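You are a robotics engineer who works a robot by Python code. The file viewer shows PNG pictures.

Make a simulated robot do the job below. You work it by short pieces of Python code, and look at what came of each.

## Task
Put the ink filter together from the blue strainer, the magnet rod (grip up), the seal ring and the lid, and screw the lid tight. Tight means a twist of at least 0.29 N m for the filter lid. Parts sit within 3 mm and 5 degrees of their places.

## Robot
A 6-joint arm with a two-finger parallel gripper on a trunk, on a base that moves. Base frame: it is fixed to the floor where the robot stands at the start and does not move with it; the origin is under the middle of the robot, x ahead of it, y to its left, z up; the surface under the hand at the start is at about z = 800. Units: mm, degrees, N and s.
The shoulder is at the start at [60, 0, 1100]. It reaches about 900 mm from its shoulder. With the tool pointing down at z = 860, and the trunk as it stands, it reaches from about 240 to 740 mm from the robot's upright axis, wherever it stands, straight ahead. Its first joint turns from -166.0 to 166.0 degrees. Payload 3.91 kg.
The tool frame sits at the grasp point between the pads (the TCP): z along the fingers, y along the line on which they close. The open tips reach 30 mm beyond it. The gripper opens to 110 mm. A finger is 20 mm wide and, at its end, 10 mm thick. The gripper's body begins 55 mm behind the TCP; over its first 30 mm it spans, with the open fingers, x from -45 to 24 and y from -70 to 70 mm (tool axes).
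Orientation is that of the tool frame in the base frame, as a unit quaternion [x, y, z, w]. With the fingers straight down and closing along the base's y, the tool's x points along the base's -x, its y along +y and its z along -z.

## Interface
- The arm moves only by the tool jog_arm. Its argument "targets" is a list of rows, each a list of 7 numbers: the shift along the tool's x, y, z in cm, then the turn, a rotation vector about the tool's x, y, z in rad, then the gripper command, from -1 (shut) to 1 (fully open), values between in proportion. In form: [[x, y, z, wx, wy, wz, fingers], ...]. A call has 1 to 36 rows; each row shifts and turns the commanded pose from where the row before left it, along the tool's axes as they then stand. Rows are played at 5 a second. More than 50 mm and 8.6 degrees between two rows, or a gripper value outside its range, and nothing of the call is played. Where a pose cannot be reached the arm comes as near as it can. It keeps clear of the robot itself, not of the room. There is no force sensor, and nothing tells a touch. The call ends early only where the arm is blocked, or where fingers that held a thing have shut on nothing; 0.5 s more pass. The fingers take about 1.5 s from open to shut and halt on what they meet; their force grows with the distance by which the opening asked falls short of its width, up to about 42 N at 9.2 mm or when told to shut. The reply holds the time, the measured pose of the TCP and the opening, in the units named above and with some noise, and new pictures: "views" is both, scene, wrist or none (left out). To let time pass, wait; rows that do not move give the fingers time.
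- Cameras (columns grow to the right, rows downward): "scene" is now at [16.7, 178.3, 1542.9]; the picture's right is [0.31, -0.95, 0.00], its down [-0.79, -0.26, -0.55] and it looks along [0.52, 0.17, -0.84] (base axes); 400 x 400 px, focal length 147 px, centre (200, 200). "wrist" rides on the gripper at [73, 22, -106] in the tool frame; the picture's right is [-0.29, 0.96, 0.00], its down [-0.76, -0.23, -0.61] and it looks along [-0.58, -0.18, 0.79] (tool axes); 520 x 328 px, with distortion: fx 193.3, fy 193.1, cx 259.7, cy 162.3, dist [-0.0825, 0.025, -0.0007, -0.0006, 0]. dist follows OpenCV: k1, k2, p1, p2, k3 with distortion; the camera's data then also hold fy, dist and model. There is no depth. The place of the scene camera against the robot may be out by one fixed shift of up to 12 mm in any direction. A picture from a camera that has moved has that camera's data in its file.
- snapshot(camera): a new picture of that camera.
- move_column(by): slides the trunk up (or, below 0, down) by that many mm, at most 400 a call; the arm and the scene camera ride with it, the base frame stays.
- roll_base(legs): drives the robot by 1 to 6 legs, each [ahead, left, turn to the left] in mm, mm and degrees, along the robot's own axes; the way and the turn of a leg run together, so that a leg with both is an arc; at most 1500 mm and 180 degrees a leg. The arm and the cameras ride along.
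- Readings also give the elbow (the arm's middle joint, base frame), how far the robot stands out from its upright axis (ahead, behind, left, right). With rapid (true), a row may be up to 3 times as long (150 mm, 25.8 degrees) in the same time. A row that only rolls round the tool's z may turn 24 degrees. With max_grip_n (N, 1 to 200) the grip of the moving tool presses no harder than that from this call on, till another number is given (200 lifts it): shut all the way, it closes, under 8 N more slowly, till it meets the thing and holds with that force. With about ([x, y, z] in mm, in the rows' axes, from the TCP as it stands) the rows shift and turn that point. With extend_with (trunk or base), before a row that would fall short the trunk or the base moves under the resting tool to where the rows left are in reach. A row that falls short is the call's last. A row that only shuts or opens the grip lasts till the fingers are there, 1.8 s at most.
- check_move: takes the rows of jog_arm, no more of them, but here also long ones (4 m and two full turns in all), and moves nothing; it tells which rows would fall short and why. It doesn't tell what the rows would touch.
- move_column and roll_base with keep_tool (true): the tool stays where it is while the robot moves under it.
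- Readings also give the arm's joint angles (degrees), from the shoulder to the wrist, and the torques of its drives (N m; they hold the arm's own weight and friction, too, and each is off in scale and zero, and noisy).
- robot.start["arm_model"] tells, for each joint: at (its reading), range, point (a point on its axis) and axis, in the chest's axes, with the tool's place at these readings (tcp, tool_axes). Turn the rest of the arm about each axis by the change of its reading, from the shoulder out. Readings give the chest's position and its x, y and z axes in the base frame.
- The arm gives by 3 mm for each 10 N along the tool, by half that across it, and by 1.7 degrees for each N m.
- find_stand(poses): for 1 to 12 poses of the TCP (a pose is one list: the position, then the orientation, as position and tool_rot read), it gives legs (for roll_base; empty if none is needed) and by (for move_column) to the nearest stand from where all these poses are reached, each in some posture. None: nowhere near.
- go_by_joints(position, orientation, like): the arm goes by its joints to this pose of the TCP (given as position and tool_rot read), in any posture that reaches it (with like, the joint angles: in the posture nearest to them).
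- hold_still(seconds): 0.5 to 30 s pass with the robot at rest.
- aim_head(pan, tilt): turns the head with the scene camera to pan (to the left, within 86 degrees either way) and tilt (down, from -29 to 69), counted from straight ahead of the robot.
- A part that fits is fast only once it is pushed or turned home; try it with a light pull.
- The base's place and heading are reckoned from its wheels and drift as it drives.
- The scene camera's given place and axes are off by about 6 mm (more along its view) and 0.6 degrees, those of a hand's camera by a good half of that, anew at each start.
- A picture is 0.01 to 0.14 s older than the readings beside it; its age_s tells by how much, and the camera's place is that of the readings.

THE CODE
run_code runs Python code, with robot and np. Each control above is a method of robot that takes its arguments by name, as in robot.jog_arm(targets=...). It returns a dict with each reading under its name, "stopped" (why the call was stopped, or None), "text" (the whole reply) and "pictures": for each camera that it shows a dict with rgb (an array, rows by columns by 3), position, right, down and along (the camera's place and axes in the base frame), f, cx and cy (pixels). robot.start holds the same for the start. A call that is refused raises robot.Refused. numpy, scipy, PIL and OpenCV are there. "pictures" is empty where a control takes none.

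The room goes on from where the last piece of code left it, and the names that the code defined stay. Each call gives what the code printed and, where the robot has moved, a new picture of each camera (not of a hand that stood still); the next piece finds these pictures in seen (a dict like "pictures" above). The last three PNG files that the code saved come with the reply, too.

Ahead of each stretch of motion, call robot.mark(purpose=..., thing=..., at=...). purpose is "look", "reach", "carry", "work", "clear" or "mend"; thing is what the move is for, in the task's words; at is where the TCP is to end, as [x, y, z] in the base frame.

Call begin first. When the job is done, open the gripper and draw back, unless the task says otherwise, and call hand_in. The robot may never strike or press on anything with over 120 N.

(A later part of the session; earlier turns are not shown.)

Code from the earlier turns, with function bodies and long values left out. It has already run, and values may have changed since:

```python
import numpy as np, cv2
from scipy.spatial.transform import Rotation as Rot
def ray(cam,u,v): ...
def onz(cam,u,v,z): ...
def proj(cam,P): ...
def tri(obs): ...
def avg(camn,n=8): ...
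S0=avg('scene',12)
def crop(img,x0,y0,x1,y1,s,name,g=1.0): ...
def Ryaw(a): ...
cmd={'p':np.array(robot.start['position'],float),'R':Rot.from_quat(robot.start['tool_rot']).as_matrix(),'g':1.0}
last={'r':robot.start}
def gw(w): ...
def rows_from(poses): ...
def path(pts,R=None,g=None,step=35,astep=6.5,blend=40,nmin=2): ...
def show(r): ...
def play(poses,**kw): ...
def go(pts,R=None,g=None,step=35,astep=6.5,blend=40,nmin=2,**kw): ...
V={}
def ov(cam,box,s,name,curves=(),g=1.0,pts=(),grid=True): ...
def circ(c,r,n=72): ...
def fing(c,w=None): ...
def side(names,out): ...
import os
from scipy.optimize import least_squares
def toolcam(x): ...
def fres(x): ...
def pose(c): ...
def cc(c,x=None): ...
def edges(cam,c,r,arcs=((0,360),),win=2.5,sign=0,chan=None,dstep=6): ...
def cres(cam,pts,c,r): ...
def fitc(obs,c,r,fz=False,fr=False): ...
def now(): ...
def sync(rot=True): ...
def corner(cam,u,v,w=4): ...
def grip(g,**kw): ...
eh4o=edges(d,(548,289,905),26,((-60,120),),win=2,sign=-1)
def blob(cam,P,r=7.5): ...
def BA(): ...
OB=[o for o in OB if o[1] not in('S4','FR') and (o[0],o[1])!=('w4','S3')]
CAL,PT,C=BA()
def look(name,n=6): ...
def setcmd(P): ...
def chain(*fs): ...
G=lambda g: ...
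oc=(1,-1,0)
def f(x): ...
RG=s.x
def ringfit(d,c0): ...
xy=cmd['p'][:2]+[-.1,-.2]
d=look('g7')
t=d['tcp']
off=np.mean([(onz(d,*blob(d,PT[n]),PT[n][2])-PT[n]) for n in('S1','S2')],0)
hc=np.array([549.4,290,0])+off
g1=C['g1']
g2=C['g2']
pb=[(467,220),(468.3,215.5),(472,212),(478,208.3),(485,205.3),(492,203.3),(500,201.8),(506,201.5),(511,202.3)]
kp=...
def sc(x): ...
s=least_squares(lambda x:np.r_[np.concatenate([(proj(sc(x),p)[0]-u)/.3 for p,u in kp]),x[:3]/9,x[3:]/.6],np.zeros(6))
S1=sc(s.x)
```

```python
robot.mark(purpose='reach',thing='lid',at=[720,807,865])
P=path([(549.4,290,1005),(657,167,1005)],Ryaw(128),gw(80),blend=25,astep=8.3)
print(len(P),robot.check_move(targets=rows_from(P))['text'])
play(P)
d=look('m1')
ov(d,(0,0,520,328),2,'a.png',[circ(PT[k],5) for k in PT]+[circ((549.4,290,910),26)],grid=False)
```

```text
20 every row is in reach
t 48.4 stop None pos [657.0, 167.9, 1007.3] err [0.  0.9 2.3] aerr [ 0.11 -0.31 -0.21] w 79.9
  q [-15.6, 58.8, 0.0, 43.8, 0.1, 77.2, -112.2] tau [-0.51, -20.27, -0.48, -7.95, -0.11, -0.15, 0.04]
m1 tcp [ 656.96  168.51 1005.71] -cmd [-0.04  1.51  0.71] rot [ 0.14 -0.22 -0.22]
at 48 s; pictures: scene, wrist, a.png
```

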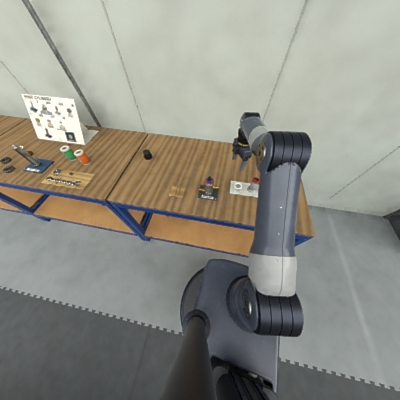

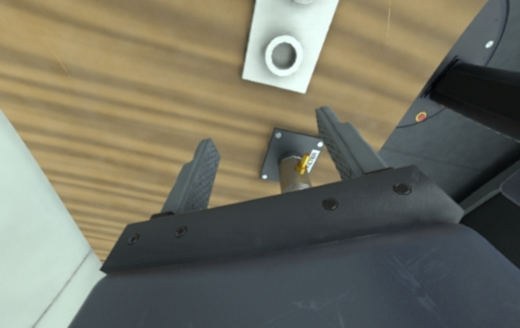

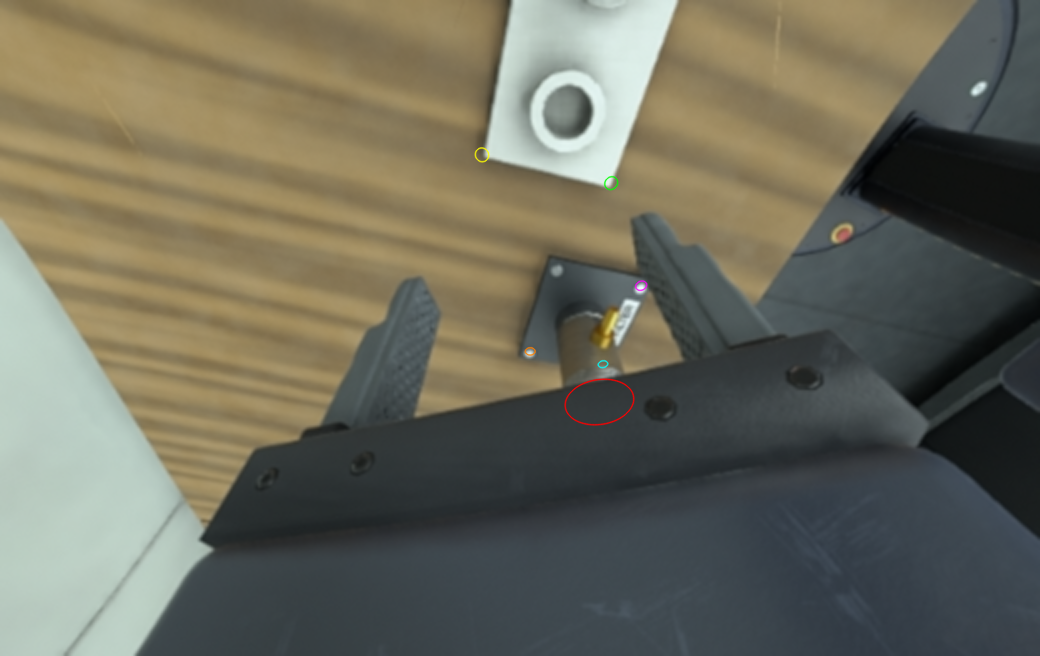

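```python
print(pose(V['m1'])[0],V['m1']['read'])
print(np.mean([V[k]['read']-pose(V[k])[0] for k in V if k!='m1'],0))
PT['S4']=PT['S1']+PT['S3']-PT['S2']
vis={'m1':'NL FL S1 S3 S4','r1':'NL FL NR','r2':'NL FL NR','r3':'NR NL FL S1 S2 S3','r4':'NR NL FL S1 S2 S3','g3':'NR NL S1 S2 S3','g4':'NR NL S1 S2 S3','g1':'S1 S2','w0':'S4'}
for k,l in vis.items():
    d=C[k]
    for n in l.split():
        u0=proj(d,PT[n])[0];u=blob(d,np.array(PT[n])) if n[0]=='S' else corner(d,*corner(d,*u0,5))
        if np.linalg.norm(u-u0)<4: OB.append((k,n,u))
        print(k,n,(u-u0).round(1),end='; ')
    print()
fres_old=fres
def fres(x):
    r=fres_old(x);r[-1]=x[7]/1.5;return r
CALb,PTb,Cb=BA()
for uv in[(380,149),(400,122),(450,53),(487,1)]:P=onz(Cb['m1'],*uv,798);print(P.round(),P[:2]@[np.cos(.131),np.sin(.131)])
```

```text
[ 656.37968333  168.33201695 1005.36717456] [ 657.   167.9 1007.3]
[-0.36278269  0.61713845  1.13801659]
m1 NL [-0.7  2.2]; m1 FL [1.2 1.1]; m1 S1 [-0.3  1.7]; m1 S3 [-0.4  1.2]; m1 S4 [-0.3  1.4]; 
r1 NL [0.7 0.5]; r1 FL [-1.6  0.8]; r1 NR [0.3 0.3]; 
r2 NL [0.2 0.4]; r2 FL [-2.2  0.8]; r2 NR [-0.9  0.1]; 
r3 NR [-0.  -0.3]; r3 NL [ 0.2 -0.7]; r3 FL [-1.5  0.6]; r3 S1 [ 0.  -0.3]; r3 S2 [ 0.2 -0.4]; r3 S3 [ 0.2 -0.1]; 
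r4 NR [-0.1 -0.2]; r4 NL [ 0.2 -0.5]; r4 FL [-2.5 -0.3]; r4 S1 [-0.3 -0. ]; r4 S2 [-0.3 -0.3]; r4 S3 [-0.3 -0. ]; 
g3 NR [-1.3  0.1]; g3 NL [-1.2 -0.6]; g3 S1 [-1.3 -0.1]; g3 S2 [-1.3 -0.1]; g3 S3 [-1.3 -0.2]; 
g4 NR [-1.2 -0.4]; g4 NL [-0.1 -0.7]; g4 S1 [-0.7 -1. ]; g4 S2 [-0.4 -1.1]; g4 S3 [-0.6 -0.6]; 
g1 S1 [-0.7  0.3]; g1 S2 [0.1 0.2]; 
w0 S4 [-0.   0.3]; 
cal [-1.32 -4.32  4.83 -0.13 -0.25 -0.17  0.04  0.92] rms 0.4118083858023247
NR [622.3 -94.  804.1] NL [586.2 163.7 804.1] FL [684.8 177.7 804.8] S1 [515.8 235.  807.2] S2 [502.  333.9 807.6] S3 [581.1 345.1 807.1] S4 [595.2 245.8 807.1] 
g1 [-0.19 -0.13 -0.05  0.02  0.01  0.  ]
g3 [ 0.3   1.23  0.07  0.08 -0.03  0.01]
g4 [ 0.89  0.33  0.04  0.04 -0.05  0.03]
m1 [-0.12 -0.41 -0.1  -0.06  0.    0.02]
r1 [-0.34 -0.14 -0.   -0.01  0.03 -0.01]
r2 [-0.08  0.23 -0.09  0.04  0.    0.03]
r3 [ 0.1  -0.3  -0.01 -0.05 -0.01  0.01]
r4 [ 0.07  0.19  0.09 -0.   -0.02  0.  ]
w0 [ 0.4  -0.15 -0.02 -0.06 -0.08 -0.1 ]
w1 [ 0.05 -0.33 -0.   -0.04 -0.   -0.  ]
w10 [-0.31 -0.26  0.   -0.03  0.02  0.  ]
w2 [ 0.02  0.09 -0.12 -0.01 -0.   -0.01]
w3 [-0.42  0.11  0.08  0.03  0.02  0.02]
w4 [-0.13  0.16  0.04  0.01  0.02 -0.02]
w5 [-0.35  0.03  0.   -0.    0.04  0.01]
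w6 [-0.4   0.19 -0.02  0.02  0.04  0.04]
w7 [-0.12 -0.07 -0.03 -0.01  0.01  0.  ]
w8 [ 0.38 -0.09  0.01 -0.01 -0.03 -0.02]
w9 [ 0.51 -0.23  0.1  -0.02 -0.03 -0.01]
[391. 205. 798.] 414.7208493076286
[398. 144. 798.] 413.23851678316635
[412.  30. 798.] 412.51884655125207
[424. -24. 798.] 417.2598735151061
at 48 s; pictures: none, as the robot has not moved
```

```python
CAL,PT=CALb,PTb;C.update(Cb)
Ho=fitc([(C['w4'],eh4o)]+[(C[k],edges(C[k],(548.5,290,907.7),26.15,((100,240),),2,-1)) for k in('w5','w6','w7','w8','w9','r3','r4','g3')],(549,290,907),26.15)
HC=Ho[:3].copy()
for z in(798,800):fitc([(C['g1'],pb)],(715,803,z),30,fz=True)
before=dict(last['r']);pb4,Rb4=now()
r=robot.roll_base(legs=[[3,640,0]]);last['r']=r;print(r['text'])
sync();d=look('l1')
ov(d,(190,20,340,150),7,'a.png',g=.6)
```

```text
fit [548.31 290.1  907.72  26.14] rms 0.34 n 216
fit [713.78 803.95 798.    28.83] rms 0.21 n 9
fit [710.45 800.32 800.    28.5 ] rms 0.21 n 9
time_s: 52.0
position: [656.7, 816.6, 1006.9]
tool_rot: [0.9, -0.435, 0.001, -0.001]
grip_width: 79.9
joint angles: [-15.5, 58.7, 0.0, 43.8, 0.1, 77.2, -112.2]
joint torques: [-1.1, -19.62, -0.58, -8.46, -0.08, 0.04, 0.04]
elbow: [347.6, 725.9, 1317.6]
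trunk travel left (down, up): [-540.0, 50.0]
robot x, y, heading: [4.1, 640.9, 0.7]
stands out: [715.0, 296.0, 296.0, 296.0]
chest position: [3.7, 644.4, 1100.8]
chest axes: [[0.9999, 0.0116, -0.0012], [-0.0116, 0.9999, -0.0006], [0.0012, 0.0006, 1.0]]
head pan, tilt: [18.3, 56.8]
l1 tcp [ 656.65  817.72 1005.65] -cmd [ 0.57 -0.32  0.01] rot [0. 0. 0.]
at 52 s; pictures: scene, wrist, a.png
```

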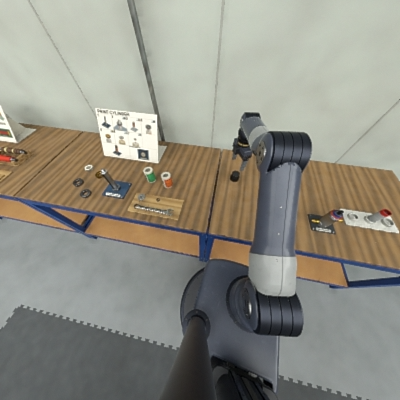

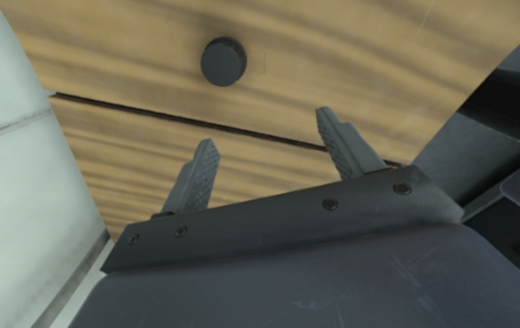

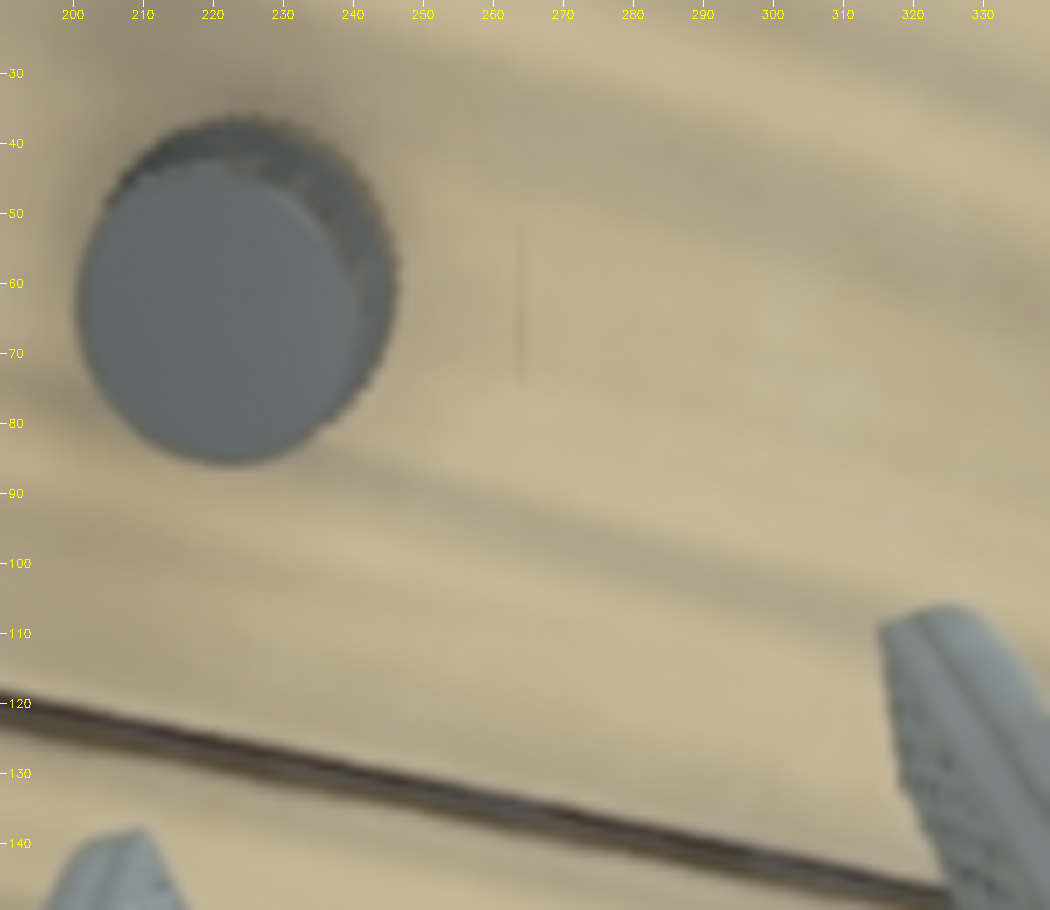

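```python
g1=C['g1'];xb=fitc([(g1,pb)],(712,802,799.5),29,fz=True)
pt=[(505.7,249.5),(507,246.8),(511,244.3),(519,241.3),(507,253),(511,255.5),(516,257)]
ps_=[(479.7,232),(480.5,229.5),(481,234.5),(484,236.3)]
for p in(pt,ps_):
    s=least_squares(lambda x:cres(g1,np.array(p),np.array([xb[0],xb[1],x[0]]),x[1]),[850 if p is pt else 822,25]);print(s.x,s.fun.round(1))
for z in(850,854,858):
    c0=onz(d,220.5,64,z);e=edges(d,c0,25,((-70,130),),3,1);xl=fitc([(d,e)],c0,25,fz=True)
el1=e
for z in(800,824):
    c0=np.array([*xl[:2],z]);e=edges(d,c0,30,((160,310),),3,1);fitc([(d,e)],c0,29,fz=True)
ov(d,(190,25,260,95),12,'a.png',[circ(xl[:3],xl[3])],g=.6,pts=list(e)+list(el1))
S2=avg('scene',8);crop(S2['rgb'],290,190,400,250,9,'b.png')
```

```text
fit [711.28 801.22 799.5   28.58] rms 0.21 n 9
[850.8889481  25.5241788] [ 0.7 -0.6 -0.7 -0.5  1.3 -0.5 -1.8]
[821.61652008  28.68358889] [ 0.1 -0.2  0.3 -0.3]
fit [713.01 811.24 850.    26.54] rms 0.55 n 31
fit [712.34 809.95 854.    26.46] rms 0.63 n 32
fit [711.63 808.67 858.    26.37] rms 0.69 n 33
fit [714.52 814.08 800.    30.38] rms 0.11 n 8
fit [711.89 808.73 824.    27.61] rms 0.2 n 25
at 52 s; pictures: a.png, b.png
```

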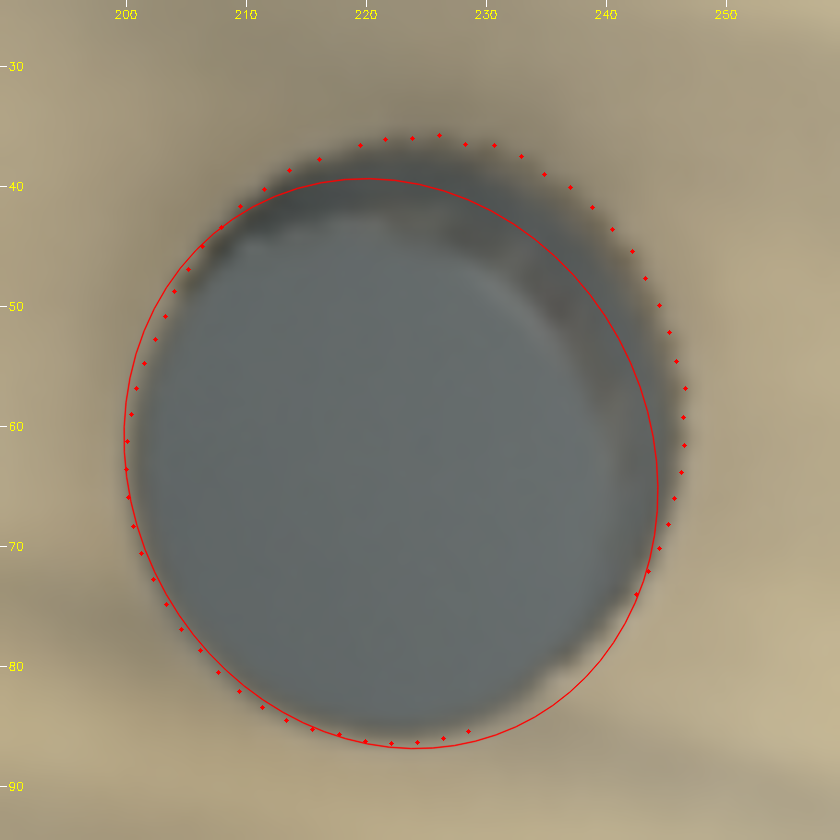

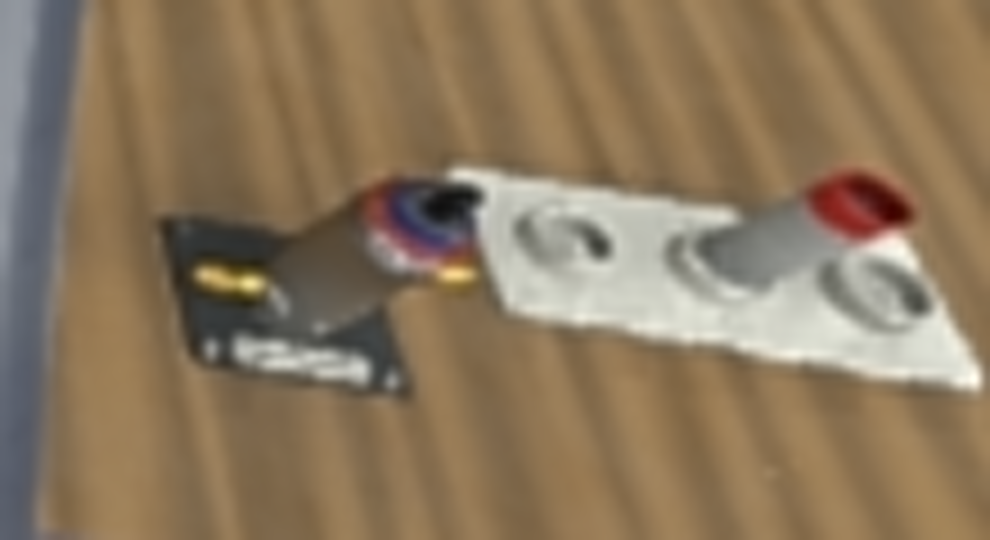

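```python
robot.mark(purpose='reach',thing='lid',at=[712,808,857])
RL=Ryaw(128.5)
go([(705,809,940),(712,808,892)],RL,gw(76))
d=look('l2');t=d['tcp']
c0=np.array([712,808,852.])
e=edges(d,c0,24,((25,195),),4,1);xl=fitc([(d,e)],c0,24,fz=True)
e1=edges(C['l1'],c0,24,((20,150),),3,1);xl2=fitc([(d,e),(C['l1'],e1)],c0,24)
ov(d,(200,70,330,180),8,'a.png',[circ(xl[:3],xl[3]),circ((*xl[:2],822),29),circ((*xl[:2],800),29),circ((*xl[:2],822),xl[3])],g=.5,pts=list(e))
```

```text
t 54.0 stop None pos [713.1, 809.0, 892.8] err [1.1 1.  0.8] aerr [-0.05 -0.1  -0.09] w 77.0
  q [-13.5, 77.6, 0.0, 26.1, 0.0, 76.1, -114.2] tau [-0.43, -22.48, -0.2, -8.09, -0.13, -0.03, 0.04]
l2 tcp [713.44 809.34 891.49] -cmd [ 1.44  1.34 -0.51] rot [ 0.07 -0.13 -0.28]
Traceback (most recent call last):
  File "code42", line 7, in <module>
    e=edges(d,c0,24,((25,195),),4,1);xl=fitc([(d,e)],c0,24,fz=True)
                                        ~~~~^^^^^^^^^^^^^^^^^^^^^^^
  File "code8", line 25, in fitc
    s=least_squares(f,np.r_[c,r].astype(float),loss='soft_l1',f_scale=.5)
  File "code8", line 24, in <lambda>
    f=lambda x:np.r_[np.concatenate([cres(cam,np.array(p),x[:3],x[3]) for cam,p in obs]),(x[2]-c[2])*(100 if fz else 0),(x[3]-r)*(300 if fr else 0)]
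                                     ~~~~^^^^^^^^^^^^^^^^^^^^^^^^^^^^
  File "code8", line 20, in cres
    P=np.array([onz(cam,u,v,c[2]) for u,v in pts]);e=P-c;e/=np.linalg.norm(e,axis=1)[:,None]
                                                     ~^~
ValueError: operands could not be broadcast together with shapes (0,) (3,)
at 54 s; pictures: scene, wrist
```

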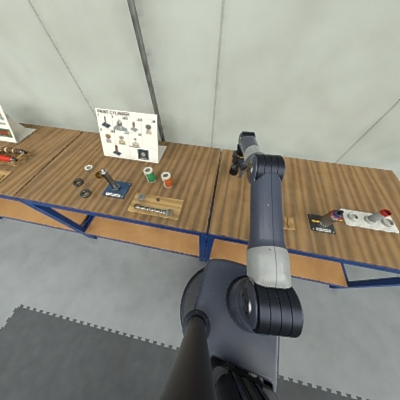

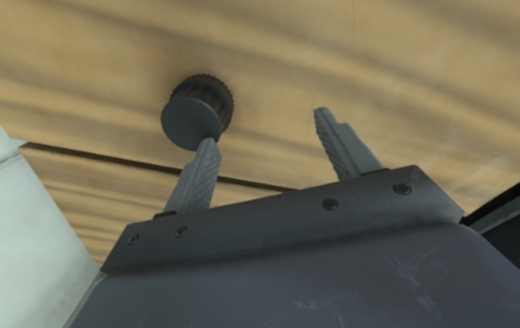

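```python
print(last['r']['text'])
print('seam end',onz(C['l1'],55,94,800).round(1),onz(C['l2'],27,144,800).round(1))
print('scratch',onz(C['l1'],264,74,800).round(1),onz(C['l2'],354,39,800).round(1))
print('lid top',onz(C['l1'],220.5,64,852).round(1),onz(C['l2'],191,124,852).round(1))
S3=avg('scene',8)
crop(S2['rgb'],205,115,275,195,8,'t1.png',.7);crop(S3['rgb'],205,115,275,195,8,'t2.png',.7);side(['t1.png','t2.png'],'b.png');os.remove('t1.png');os.remove('t2.png')
d=look('l2b')
ov(d,(140,55,260,165),8,'a.png',g=.5)
```

```text
time_s: 54.0
position: [713.1, 809.0, 892.8]
tool_rot: [0.9, -0.435, 0.001, 0.0]
grip_width: 77.0
joint angles: [-13.5, 77.6, 0.0, 26.1, 0.0, 76.1, -114.2]
joint torques: [-0.43, -22.48, -0.2, -8.09, -0.13, -0.03, 0.04]
elbow: [400.2, 727.2, 1210.1]
joints allow a turn about the tool's z of: [280.0, -50.0]
trunk travel left (down, up): [-540.0, 50.0]
robot x, y, heading: [4.1, 640.8, 0.7]
stands out: [771.0, 296.0, 296.0, 296.0]
chest position: [3.8, 644.6, 1100.8]
chest axes: [[0.9999, 0.0116, -0.0014], [-0.0116, 0.9999, -0.0009], [0.0014, 0.0009, 1.0]]
head pan, tilt: [18.3, 56.8]
seam end [967.8 962.7 800. ] [969.3 959.6 800. ]
scratch [655.3 812.3 800. ] [662.3 723.6 800. ]
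lid top [714.3 810.2 852. ] [769.4 826.6 852. ]
l2b tcp [713.44 809.34 891.49] -cmd [ 1.44  1.34 -0.51] rot [ 0.07 -0.13 -0.28]
at 54 s; pictures: b.png, a.png
```

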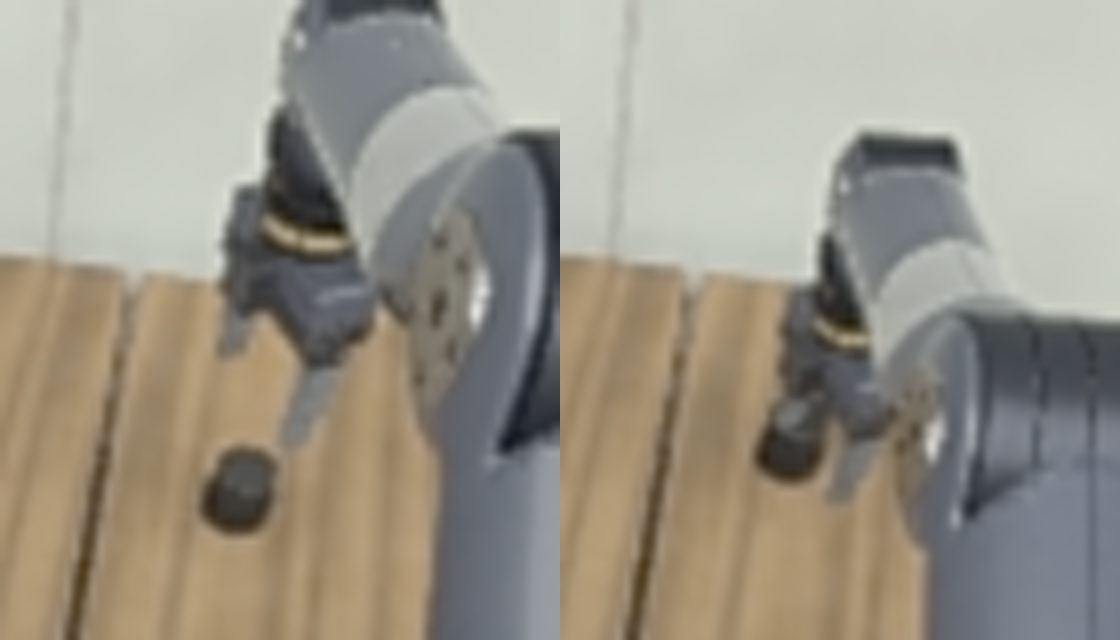

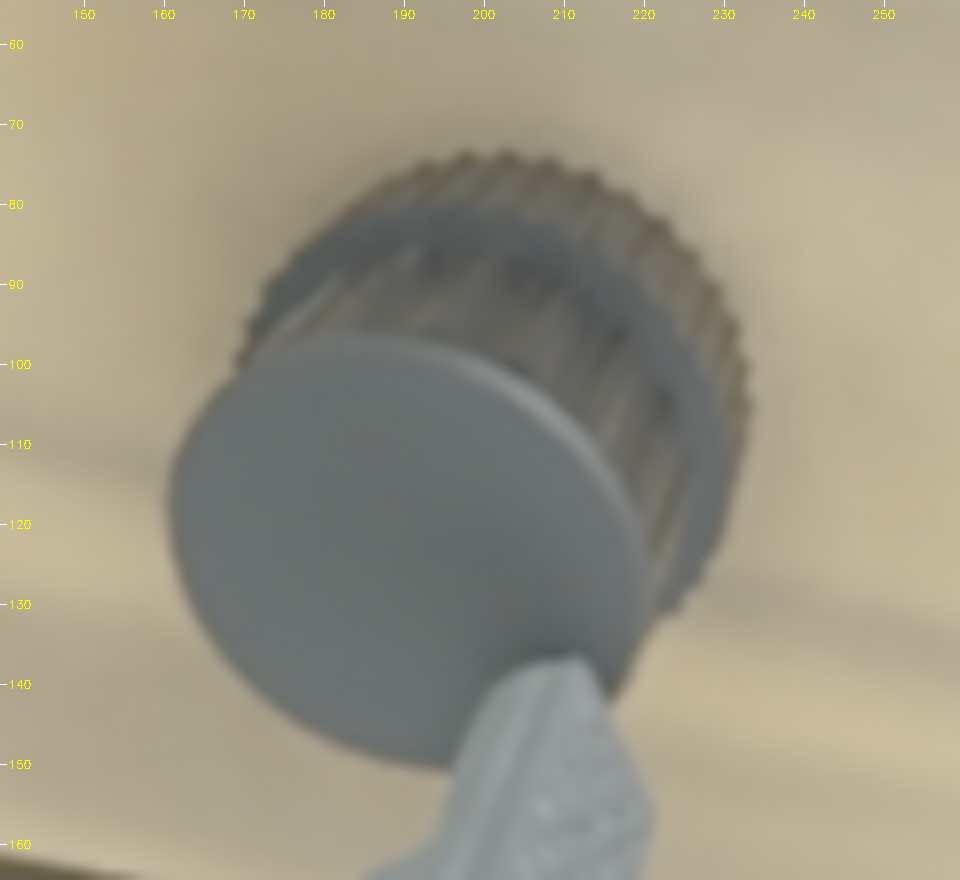

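```python
c0=np.array([768.5,826,852.])
az=np.degrees(np.arctan2(*(c0-d['position'])[1::-1]));print(az)
et=edges(d,c0,24,((az-85,az+25),),3,1);ebs=edges(d,c0-[0,0,52],29,((az+115,az+245),),3,1,None,3);etn=edges(d,c0,24,((az+130,az+230),),3,-1,(0,0,1));esh=edges(d,c0-[0,0,30],28.5,((az+115,az+245),),3,-1,(-1,0,1))
def f(x):
    return np.r_[cres(d,et,np.array([x[0],x[1],x[2]]),x[3]),cres(d,etn,np.array([x[0],x[1],x[2]]),x[3]),cres(d,ebs,np.array([x[0],x[1],800.]),x[4]),cres(d,esh,np.array([x[0],x[1],x[5]]),x[4]-.5)]
s=least_squares(f,[*c0,24,29,822],loss='soft_l1',f_scale=.5);LD=s.x;print(LD.round(2),np.sqrt(np.mean(s.fun**2)))
ov(d,(140,55,260,165),8,'a.png',[circ(LD[:3],LD[3]),circ((*LD[:2],800),LD[4]),circ((*LD[:2],LD[5]),LD[4]),circ((*LD[:2],LD[5]),LD[3])],g=.5)
def Rt(yaw,th): return Ryaw(yaw)@Rot.from_euler('y',th,degrees=True).as_matrix()
for th in(0,8,10,12,14):
    Q=Rt(172,th);T=np.array([*LD[:2],839.5])-17.2*Q[:,2];W=T-205*Q[:,2]
    print(th,Q[:,2].round(2),T.round(1),np.linalg.norm(W-[63.6,645.2,1101]).round(1),robot.check_move(targets=rows_from([(T-40*Q[:,2],Q,.4),(T,Q,.4),(T+[-8,-2,40],Q,.4)]))['text'])
```

```text
73.53895032301759
[769.4  829.25 850.67  24.75  29.62 819.74] 0.8835664735270768
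0 [ 0.  0. -1.] [769.4 829.2 856.7] 730.5 would fall short: row 1, 2, 3 (row 1: joint 3 at its end (1 is at the shoulder); short by 32.0 mm and 21.0 degrees; no clear posture reaches the last pose from here; it does with the base 100.0 mm ahead and 0.0 to the left; it does with the tool turned by [18.0, -24.0, 0.0] degrees about the base axes; with extend_with the robot looks for a place from which the rows are in reach)
8 [ 0.14 -0.02 -0.99] [767.  829.6 856.5] 702.2 would fall short: row 2 (row 2: joint 3 at its end (1 is at the shoulder); short by 11.0 mm and 0.0 degrees; another posture of the arm reaches the last pose; with extend_with the robot looks for a place from which the rows are in reach)
10 [ 0.17 -0.02 -0.98] [766.4 829.7 856.4] 695.2 every row is in reach
12 [ 0.21 -0.03 -0.98] [765.9 829.7 856.3] 688.4 every row is in reach
14 [ 0.24 -0.03 -0.97] [765.3 829.8 856.2] 681.6 every row is in reach
at 54 s; pictures: scene, wrist, a.png
```

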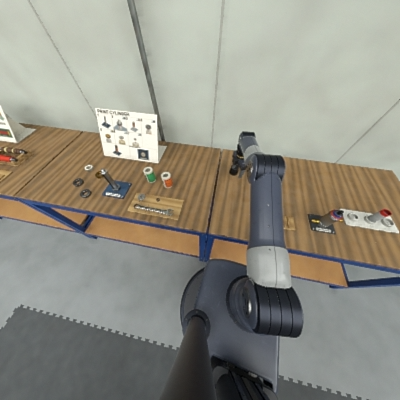

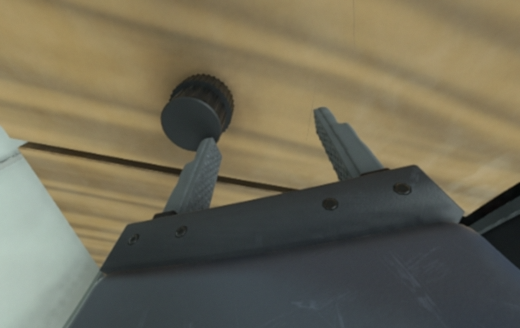

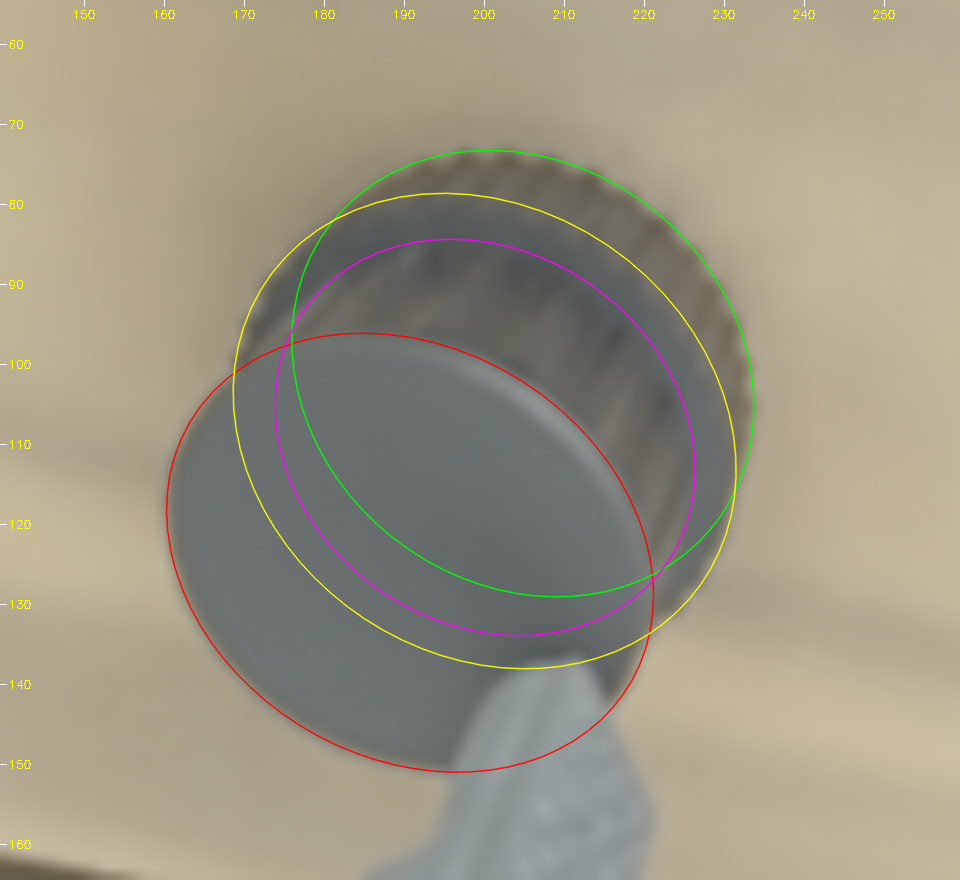

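```python
TH=13;Q=Rt(172,TH);T=np.array([*LD[:2],839.5])-17.2*Q[:,2]
robot.mark(purpose='reach',thing='lid',at=[float(v) for v in T.round(1)])
go([T-38*Q[:,2]+[0,0,1]],Q,gw(72),astep=8)
d=look('l3');t=d['tcp']
def lidfit(d,c0,zb=800.,fixz=False):
    c0=np.array(c0,float);az=np.degrees(np.arctan2(*(c0-d['position'])[1::-1]))
    et=edges(d,c0,24.7,((az-70,az+70),),3,1);ebs=edges(d,c0-[0,0,51],29.5,((az+115,az+245),),3,1,None,3)
    f=lambda x:np.r_[cres(d,et,np.array([x[0],x[1],x[2]]),x[3]),cres(d,ebs,np.array([x[0],x[1],zb]),x[4])]
    s=least_squares(f,[*c0,24.7,29.5],loss='soft_l1',f_scale=.5);print('lid',s.x.round(2),np.sqrt(np.mean(s.fun**2)).round(2));return s.x,et,ebs
ov(d,(200,70,330,200),7,'a.png',[circ(LD[:3],LD[3]),circ((*LD[:2],800),LD[4]),circ((*LD[:2],822),LD[4])]+fing(d),g=.5)
```

```text
t 56.0 stop None pos [757.4, 832.5, 895.6] err [0.3 1.5 1.3] aerr [-0.24  0.12  0.01] w 70.9
  q [-16.0, 80.1, 0.0, 21.3, -5.9, 66.9, -153.7] tau [-0.55, -23.57, -0.41, -8.48, -0.21, -0.41, 0.03]
l3 tcp [757.39 832.15 894.07] -cmd [ 0.29  1.18 -0.21] rot [-0.09  0.24 -0.05]
at 56 s; pictures: scene, wrist, a.png
```

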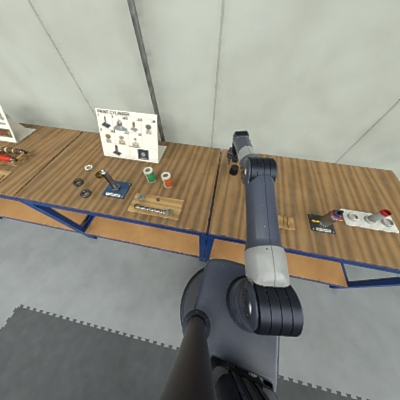

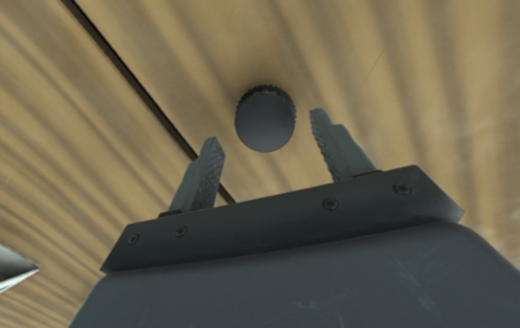

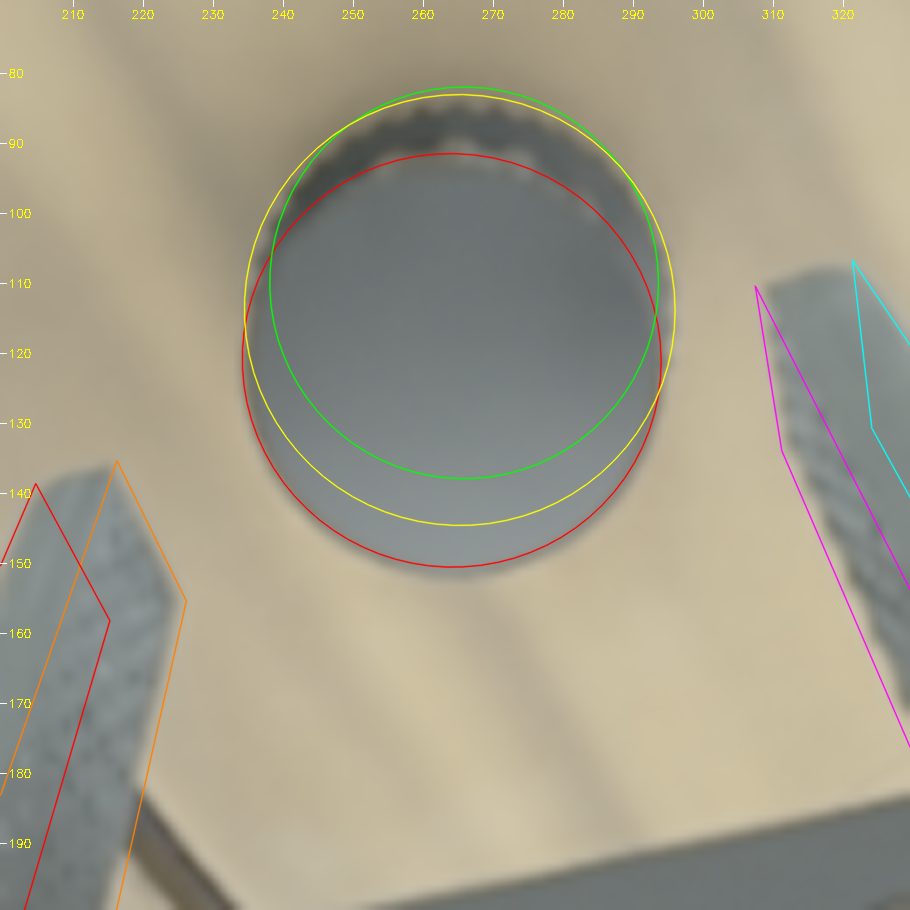

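```python
az=np.degrees(np.arctan2(*(LD[:3]-d['position'])[1::-1]))
e3=edges(d,LD[:3],24.7,((az-85,az+75),),3,1,(1,0,0))
xl=fitc([(C['l2b'],np.r_[et,etn]),(d,e3)],LD[:3],24.7)
x3=fitc([(d,e3)],xl[:3],xl[3],fz=True,fr=True)
T=np.array([*x3[:2],839.5])-17.2*Q[:,2];print(T)
assert np.linalg.norm(x3[:2]-LD[:2])<3.5
play(chain(lambda:path([T-[.2,.8,0]],step=15),G(-1.0)),max_grip_n=200)
d=look('l4');t=d['tcp']
e4=edges(d,x3[:3],24.7,((az-60,az+50),),3,1,(1,0,0));x4=fitc([(d,e4)],x3[:3],xl[3],fz=True,fr=True)
ov(d,(200,70,330,200),7,'a.png',[circ(x4[:3],x4[3]),circ((*x4[:2],800),LD[4]),circ((*x4[:2],822),LD[4])]+fing(d),g=.5,pts=e4)
```

```text
fit [768.71 829.14 851.66  24.98] rms 0.35 n 59
fit [768.54 829.25 851.66  24.98] rms 0.14 n 27
[764.70599916 829.79163188 856.25916511]
t 59.1 stop None pos [766.4, 829.1, 857.4] err [1.9 0.1 1.1] aerr [-0.24 -0.11 -0.11] w 48.7
  q [-15.6, 85.6, 0.0, 16.5, -6.0, 66.1, -153.8] tau [-0.08, -23.93, -0.57, -8.68, -0.12, -0.23, -0.04]
l4 tcp [766.01 829.95 856.75] -cmd [1.51 0.96 0.49] rot [-0.09  0.05 -0.16]
fit [769.09 829.54 851.66  24.98] rms 0.15 n 19
at 59 s; pictures: scene, wrist, a.png
```

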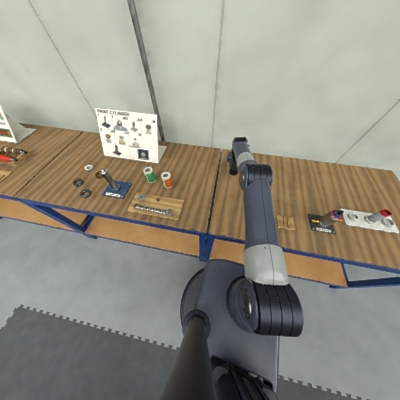

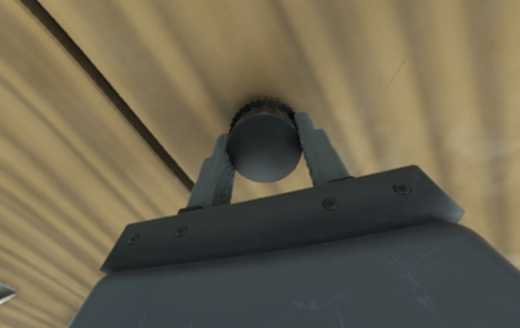

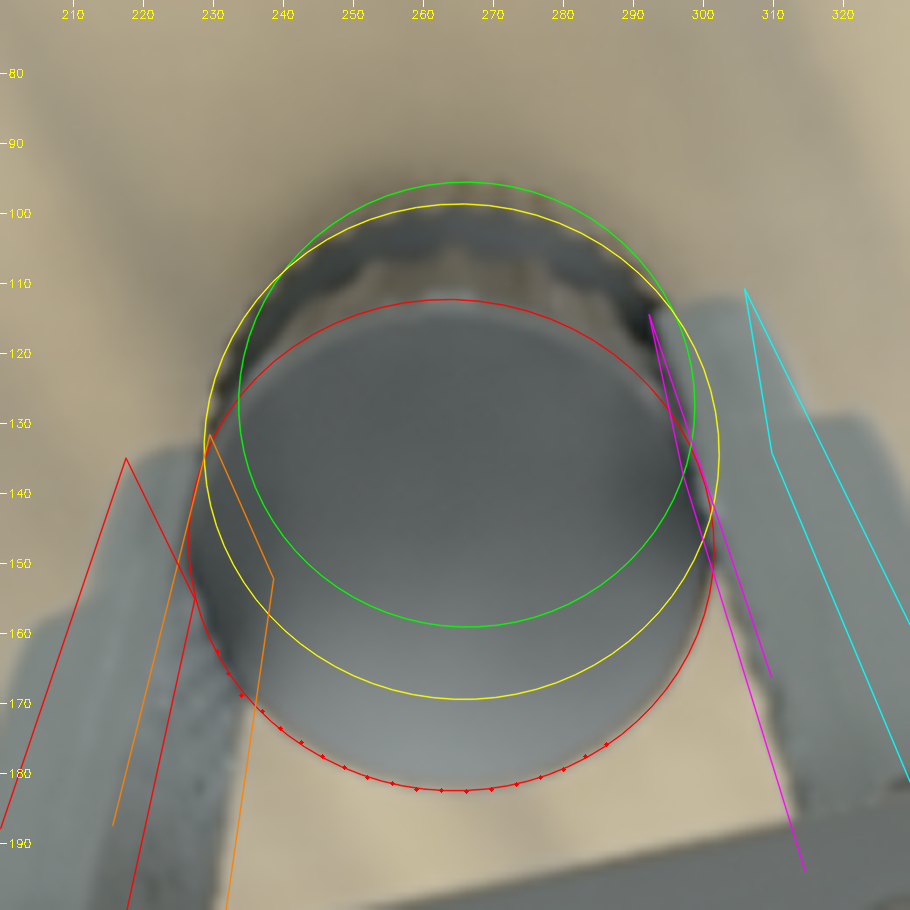

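```python
LT=d['R'].T@(x4[:3]-t);LA=d['R'].T@np.array([0,0,1.]);print(LT,LA,Q.T@[0,0,1])
ref_l4=d
def lidpose(cxy,zb,yaw):
    Q=Rt(yaw,TH);return np.array([cxy[0],cxy[1],zb+51.66])-Q@LT,Q
robot.mark(purpose='carry',thing='lid',at=[548,295,960])
Tp,Qp=lidpose((548,355),960,128)
P=path([cmd['p']+[-16,-3,60],(690,680,1000),(560,420,1020),Tp],Qp,blend=60,step=42)
print(len(P),robot.check_move(targets=rows_from(P))['text'])
play(P)
d=look('l5');t=d['tcp']
ov(d,(180,0,340,200),5,'a.png',[circ(t+d['R']@LT,25),circ(HC+[0,0,4.5],26)]+[circ(PT[k],5) for k in('S1','S2','S3','S4')],g=.7)
```

```text
[ 1.88242841 -0.04402907  5.65657996] [ 0.22428533  0.00165931 -0.97452211] [ 0.22495105  0.         -0.97437006]
19 every row is in reach
t 63.9 stop None pos [546.7, 357.3, 1018.1] err [ 0.6 -0.1  1.4] aerr [-0.41 -0.23 -0.11] w 48.7
  q [29.4, 43.0, 0.0, 72.0, -6.6, 52.9, -153.3] tau [-0.6, -17.1, -0.4, -7.74, -0.2, -0.38, 0.04]
l5 tcp [ 547.41  357.55 1016.7 ] -cmd [ 1.36  0.13 -0.04] rot [-0.18 -0.22 -0.04]
at 64 s; pictures: scene, wrist, a.png
```

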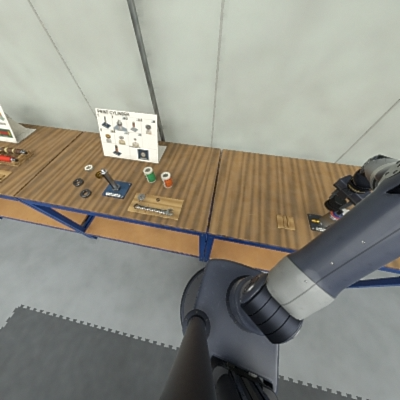

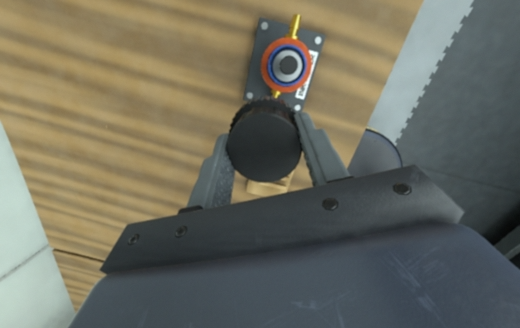

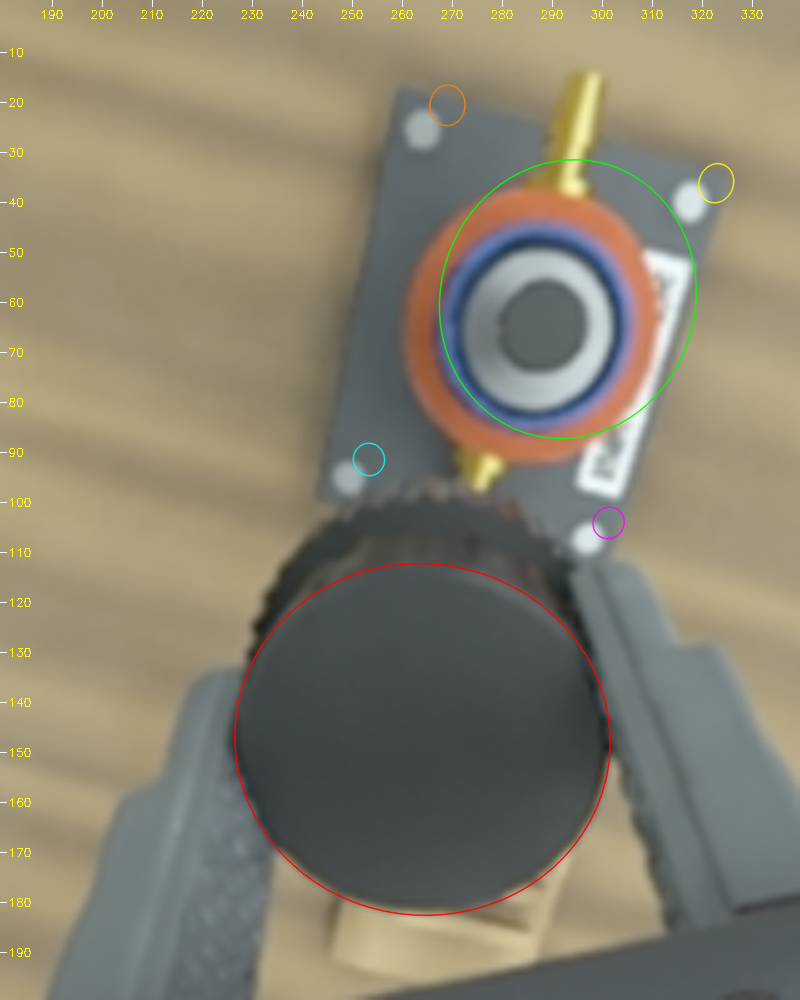

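```python
c0=onz(d,286,64.5,912.2)
e=edges(d,c0,26,win=2,sign=-1,chan=oc);xr=fitc([(d,e)],c0,26,fz=True)
c1=np.array([*xr[:2],920.7]);e=edges(d,c1,15.3,win=1.5,sign=-1);xd=fitc([(d,e)],c1,15.3,fz=True)
c1=np.array([*xr[:2],942.8]);e=edges(d,c1,7.7,win=1.5,sign=1);xg=fitc([(d,e)],c1,7.7,fz=True)
sh=xr[:3]-HC;sh[2]=0
PN={k:onz(d,*blob(d,PT[k]+sh,6.5),PT[k][2]) for k in('S1','S2','S3','S4')}
print({k:(PN[k]-PT[k]).round(2) for k in PN},sh)
HN=HC+np.mean([PN[k]-PT[k] for k in PN],0);print(HN)
HN[:2]=(HN[:2]+xr[:2]+xd[:2])/3;print(HN)
YAW=135
Tp,Qp=lidpose(HN[:2]-[.8,0],958,YAW);Tq,_=lidpose(HN[:2]-[.8,0],926,YAW)
P=path([Tp,Tq],Qp,step=22,blend=12)
print(robot.check_move(targets=rows_from(P))['text'])
play(P)
d=look('l6');t=d['tcp']
def align(d,ks=('S1','S4')):
    o=[onz(d,*blob(d,PN[k],6.5),PN[k][2])-PN[k] for k in ks];print('screw offs',np.round(o,2).tolist())
    h=HN+np.mean(o,0);top=d['tcp']+d['R']@LT;ax=d['R']@LA;bot=top-51.66*ax
    print('lid bottom',bot.round(2),'housing-lid',(h-bot).round(2),'tilt',np.degrees(ax[:2]).round(2));return h,top,bot
h,top,bot=align(d)
ov(d,(180,40,350,200),6,'a.png',[circ(top,25),circ(bot,29.3),circ(h+[0,0,4.5],26)]+[circ(PN[k],5) for k in PN],g=.7)
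```

```text
fit [553.06 297.25 912.2   26.09] rms 0.17 n 60
fit [552.43 297.41 920.7   14.56] rms 0.07 n 44
fit [552.58 297.73 942.8    7.88] rms 0.17 n 60
{'S1': array([4.54, 7.02, 0.  ]), 'S2': array([3.78, 7.04, 0.  ]), 'S3': array([3.79, 7.66, 0.  ]), 'S4': array([4.2 , 7.89, 0.  ])} [4.75054461 7.14417334 0.        ]
[552.38154874 297.50382285 907.7185743 ]
[552.6211596  297.38687369 907.7185743 ]
every row is in reach
t 65.5 stop None pos [551.5, 300.0, 984.4] err [1.9 0.4 1.7] aerr [-0.3   0.08 -0.  ] w 48.7
  q [34.9, 50.2, 0.0, 65.3, -3.5, 51.5, -167.3] tau [-0.34, -18.01, -0.61, -8.01, -0.17, -0.39, 0.03]
l6 tcp [552.15 300.81 982.71] -cmd [ 2.56  1.26 -0.04] rot [-0.36  0.05 -0.19]
screw offs [[0.71, 0.68, 0.0], [0.74, 0.51, 0.0]]
lid bottom [554.41 298.31 925.97] housing-lid [ -1.07  -0.33 -18.25] tilt [-0.05  0.32]
at 65 s; pictures: scene, wrist, a.png
```

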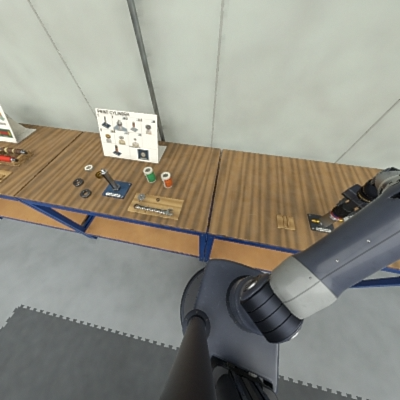

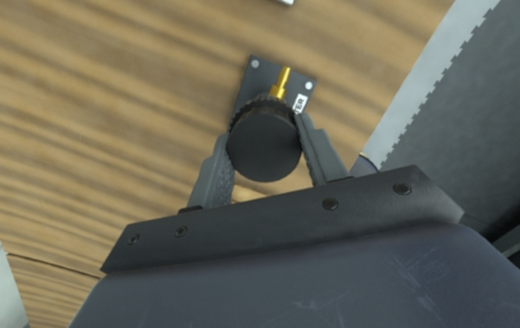

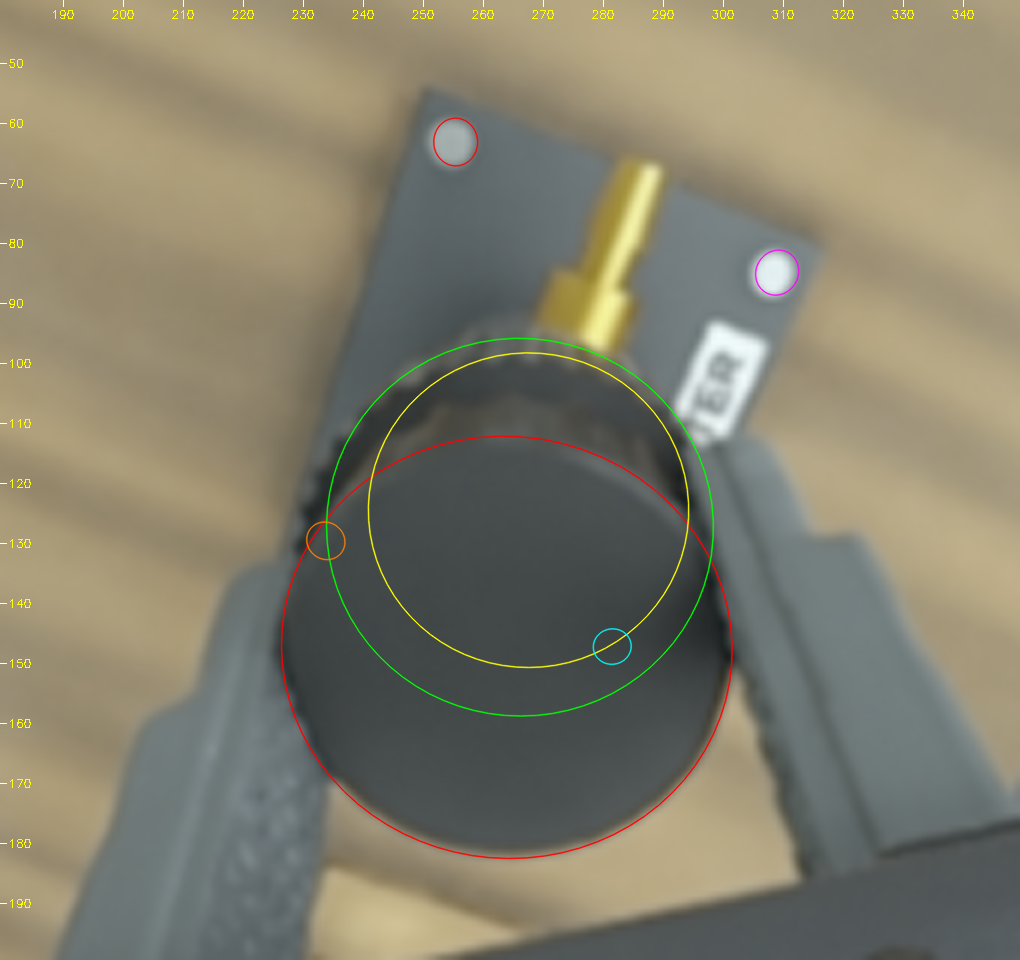

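```python
ns=[]
for k in('l4','l5','l6'):
    q=C[k];top=q['tcp']+q['R']@LT;ax=q['R']@LA
    az=np.degrees(np.arctan2(*(top-q['position'])[1::-1]))
    e=edges(q,top,25,((az-55,az+45),),2,1,(1,0,0));x=fitc([(q,e)],top,24.98,fz=True,fr=True);print(k,(q['R'].T@(x[:3]-top)).round(2))
    ov(q,(235,88,295,125),16,f'{k}.png',[],g=.45);ns.append(f'{k}.png')
    print(np.asarray(q['rgb'])[88:118,260:270,0].mean(1).round().astype(int))
```

```text
fit [769.08 829.55 851.66  24.98] rms 0.14 n 17
l4 [-0.01 -0.   -0.  ]
[90 88 86 83 80 77 73 67 59 54 51 43 32 26 24 23 23 26 30 34 37 38 39 44
 52 50 44 35 31 31]
fit [ 549.62  354.82 1011.63   24.98] rms 0.18 n 16
l5 [ 0.37 -0.01  0.09]
[51 51 51 52 52 53 54 60 68 72 70 60 47 41 39 39 38 38 40 42 45 46 47 48
 49 48 47 45 45 45]
fit [554.55 298.29 977.63  24.98] rms 0.15 n 17
l6 [0.34 0.1  0.08]
[53 52 51 53 58 63 67 69 66 64 64 59 47 40 38 38 37 38 42 47 50 51 52 54
 55 52 48 45 43 43]
at 65 s; pictures: l4.png, l5.png, l6.png
```

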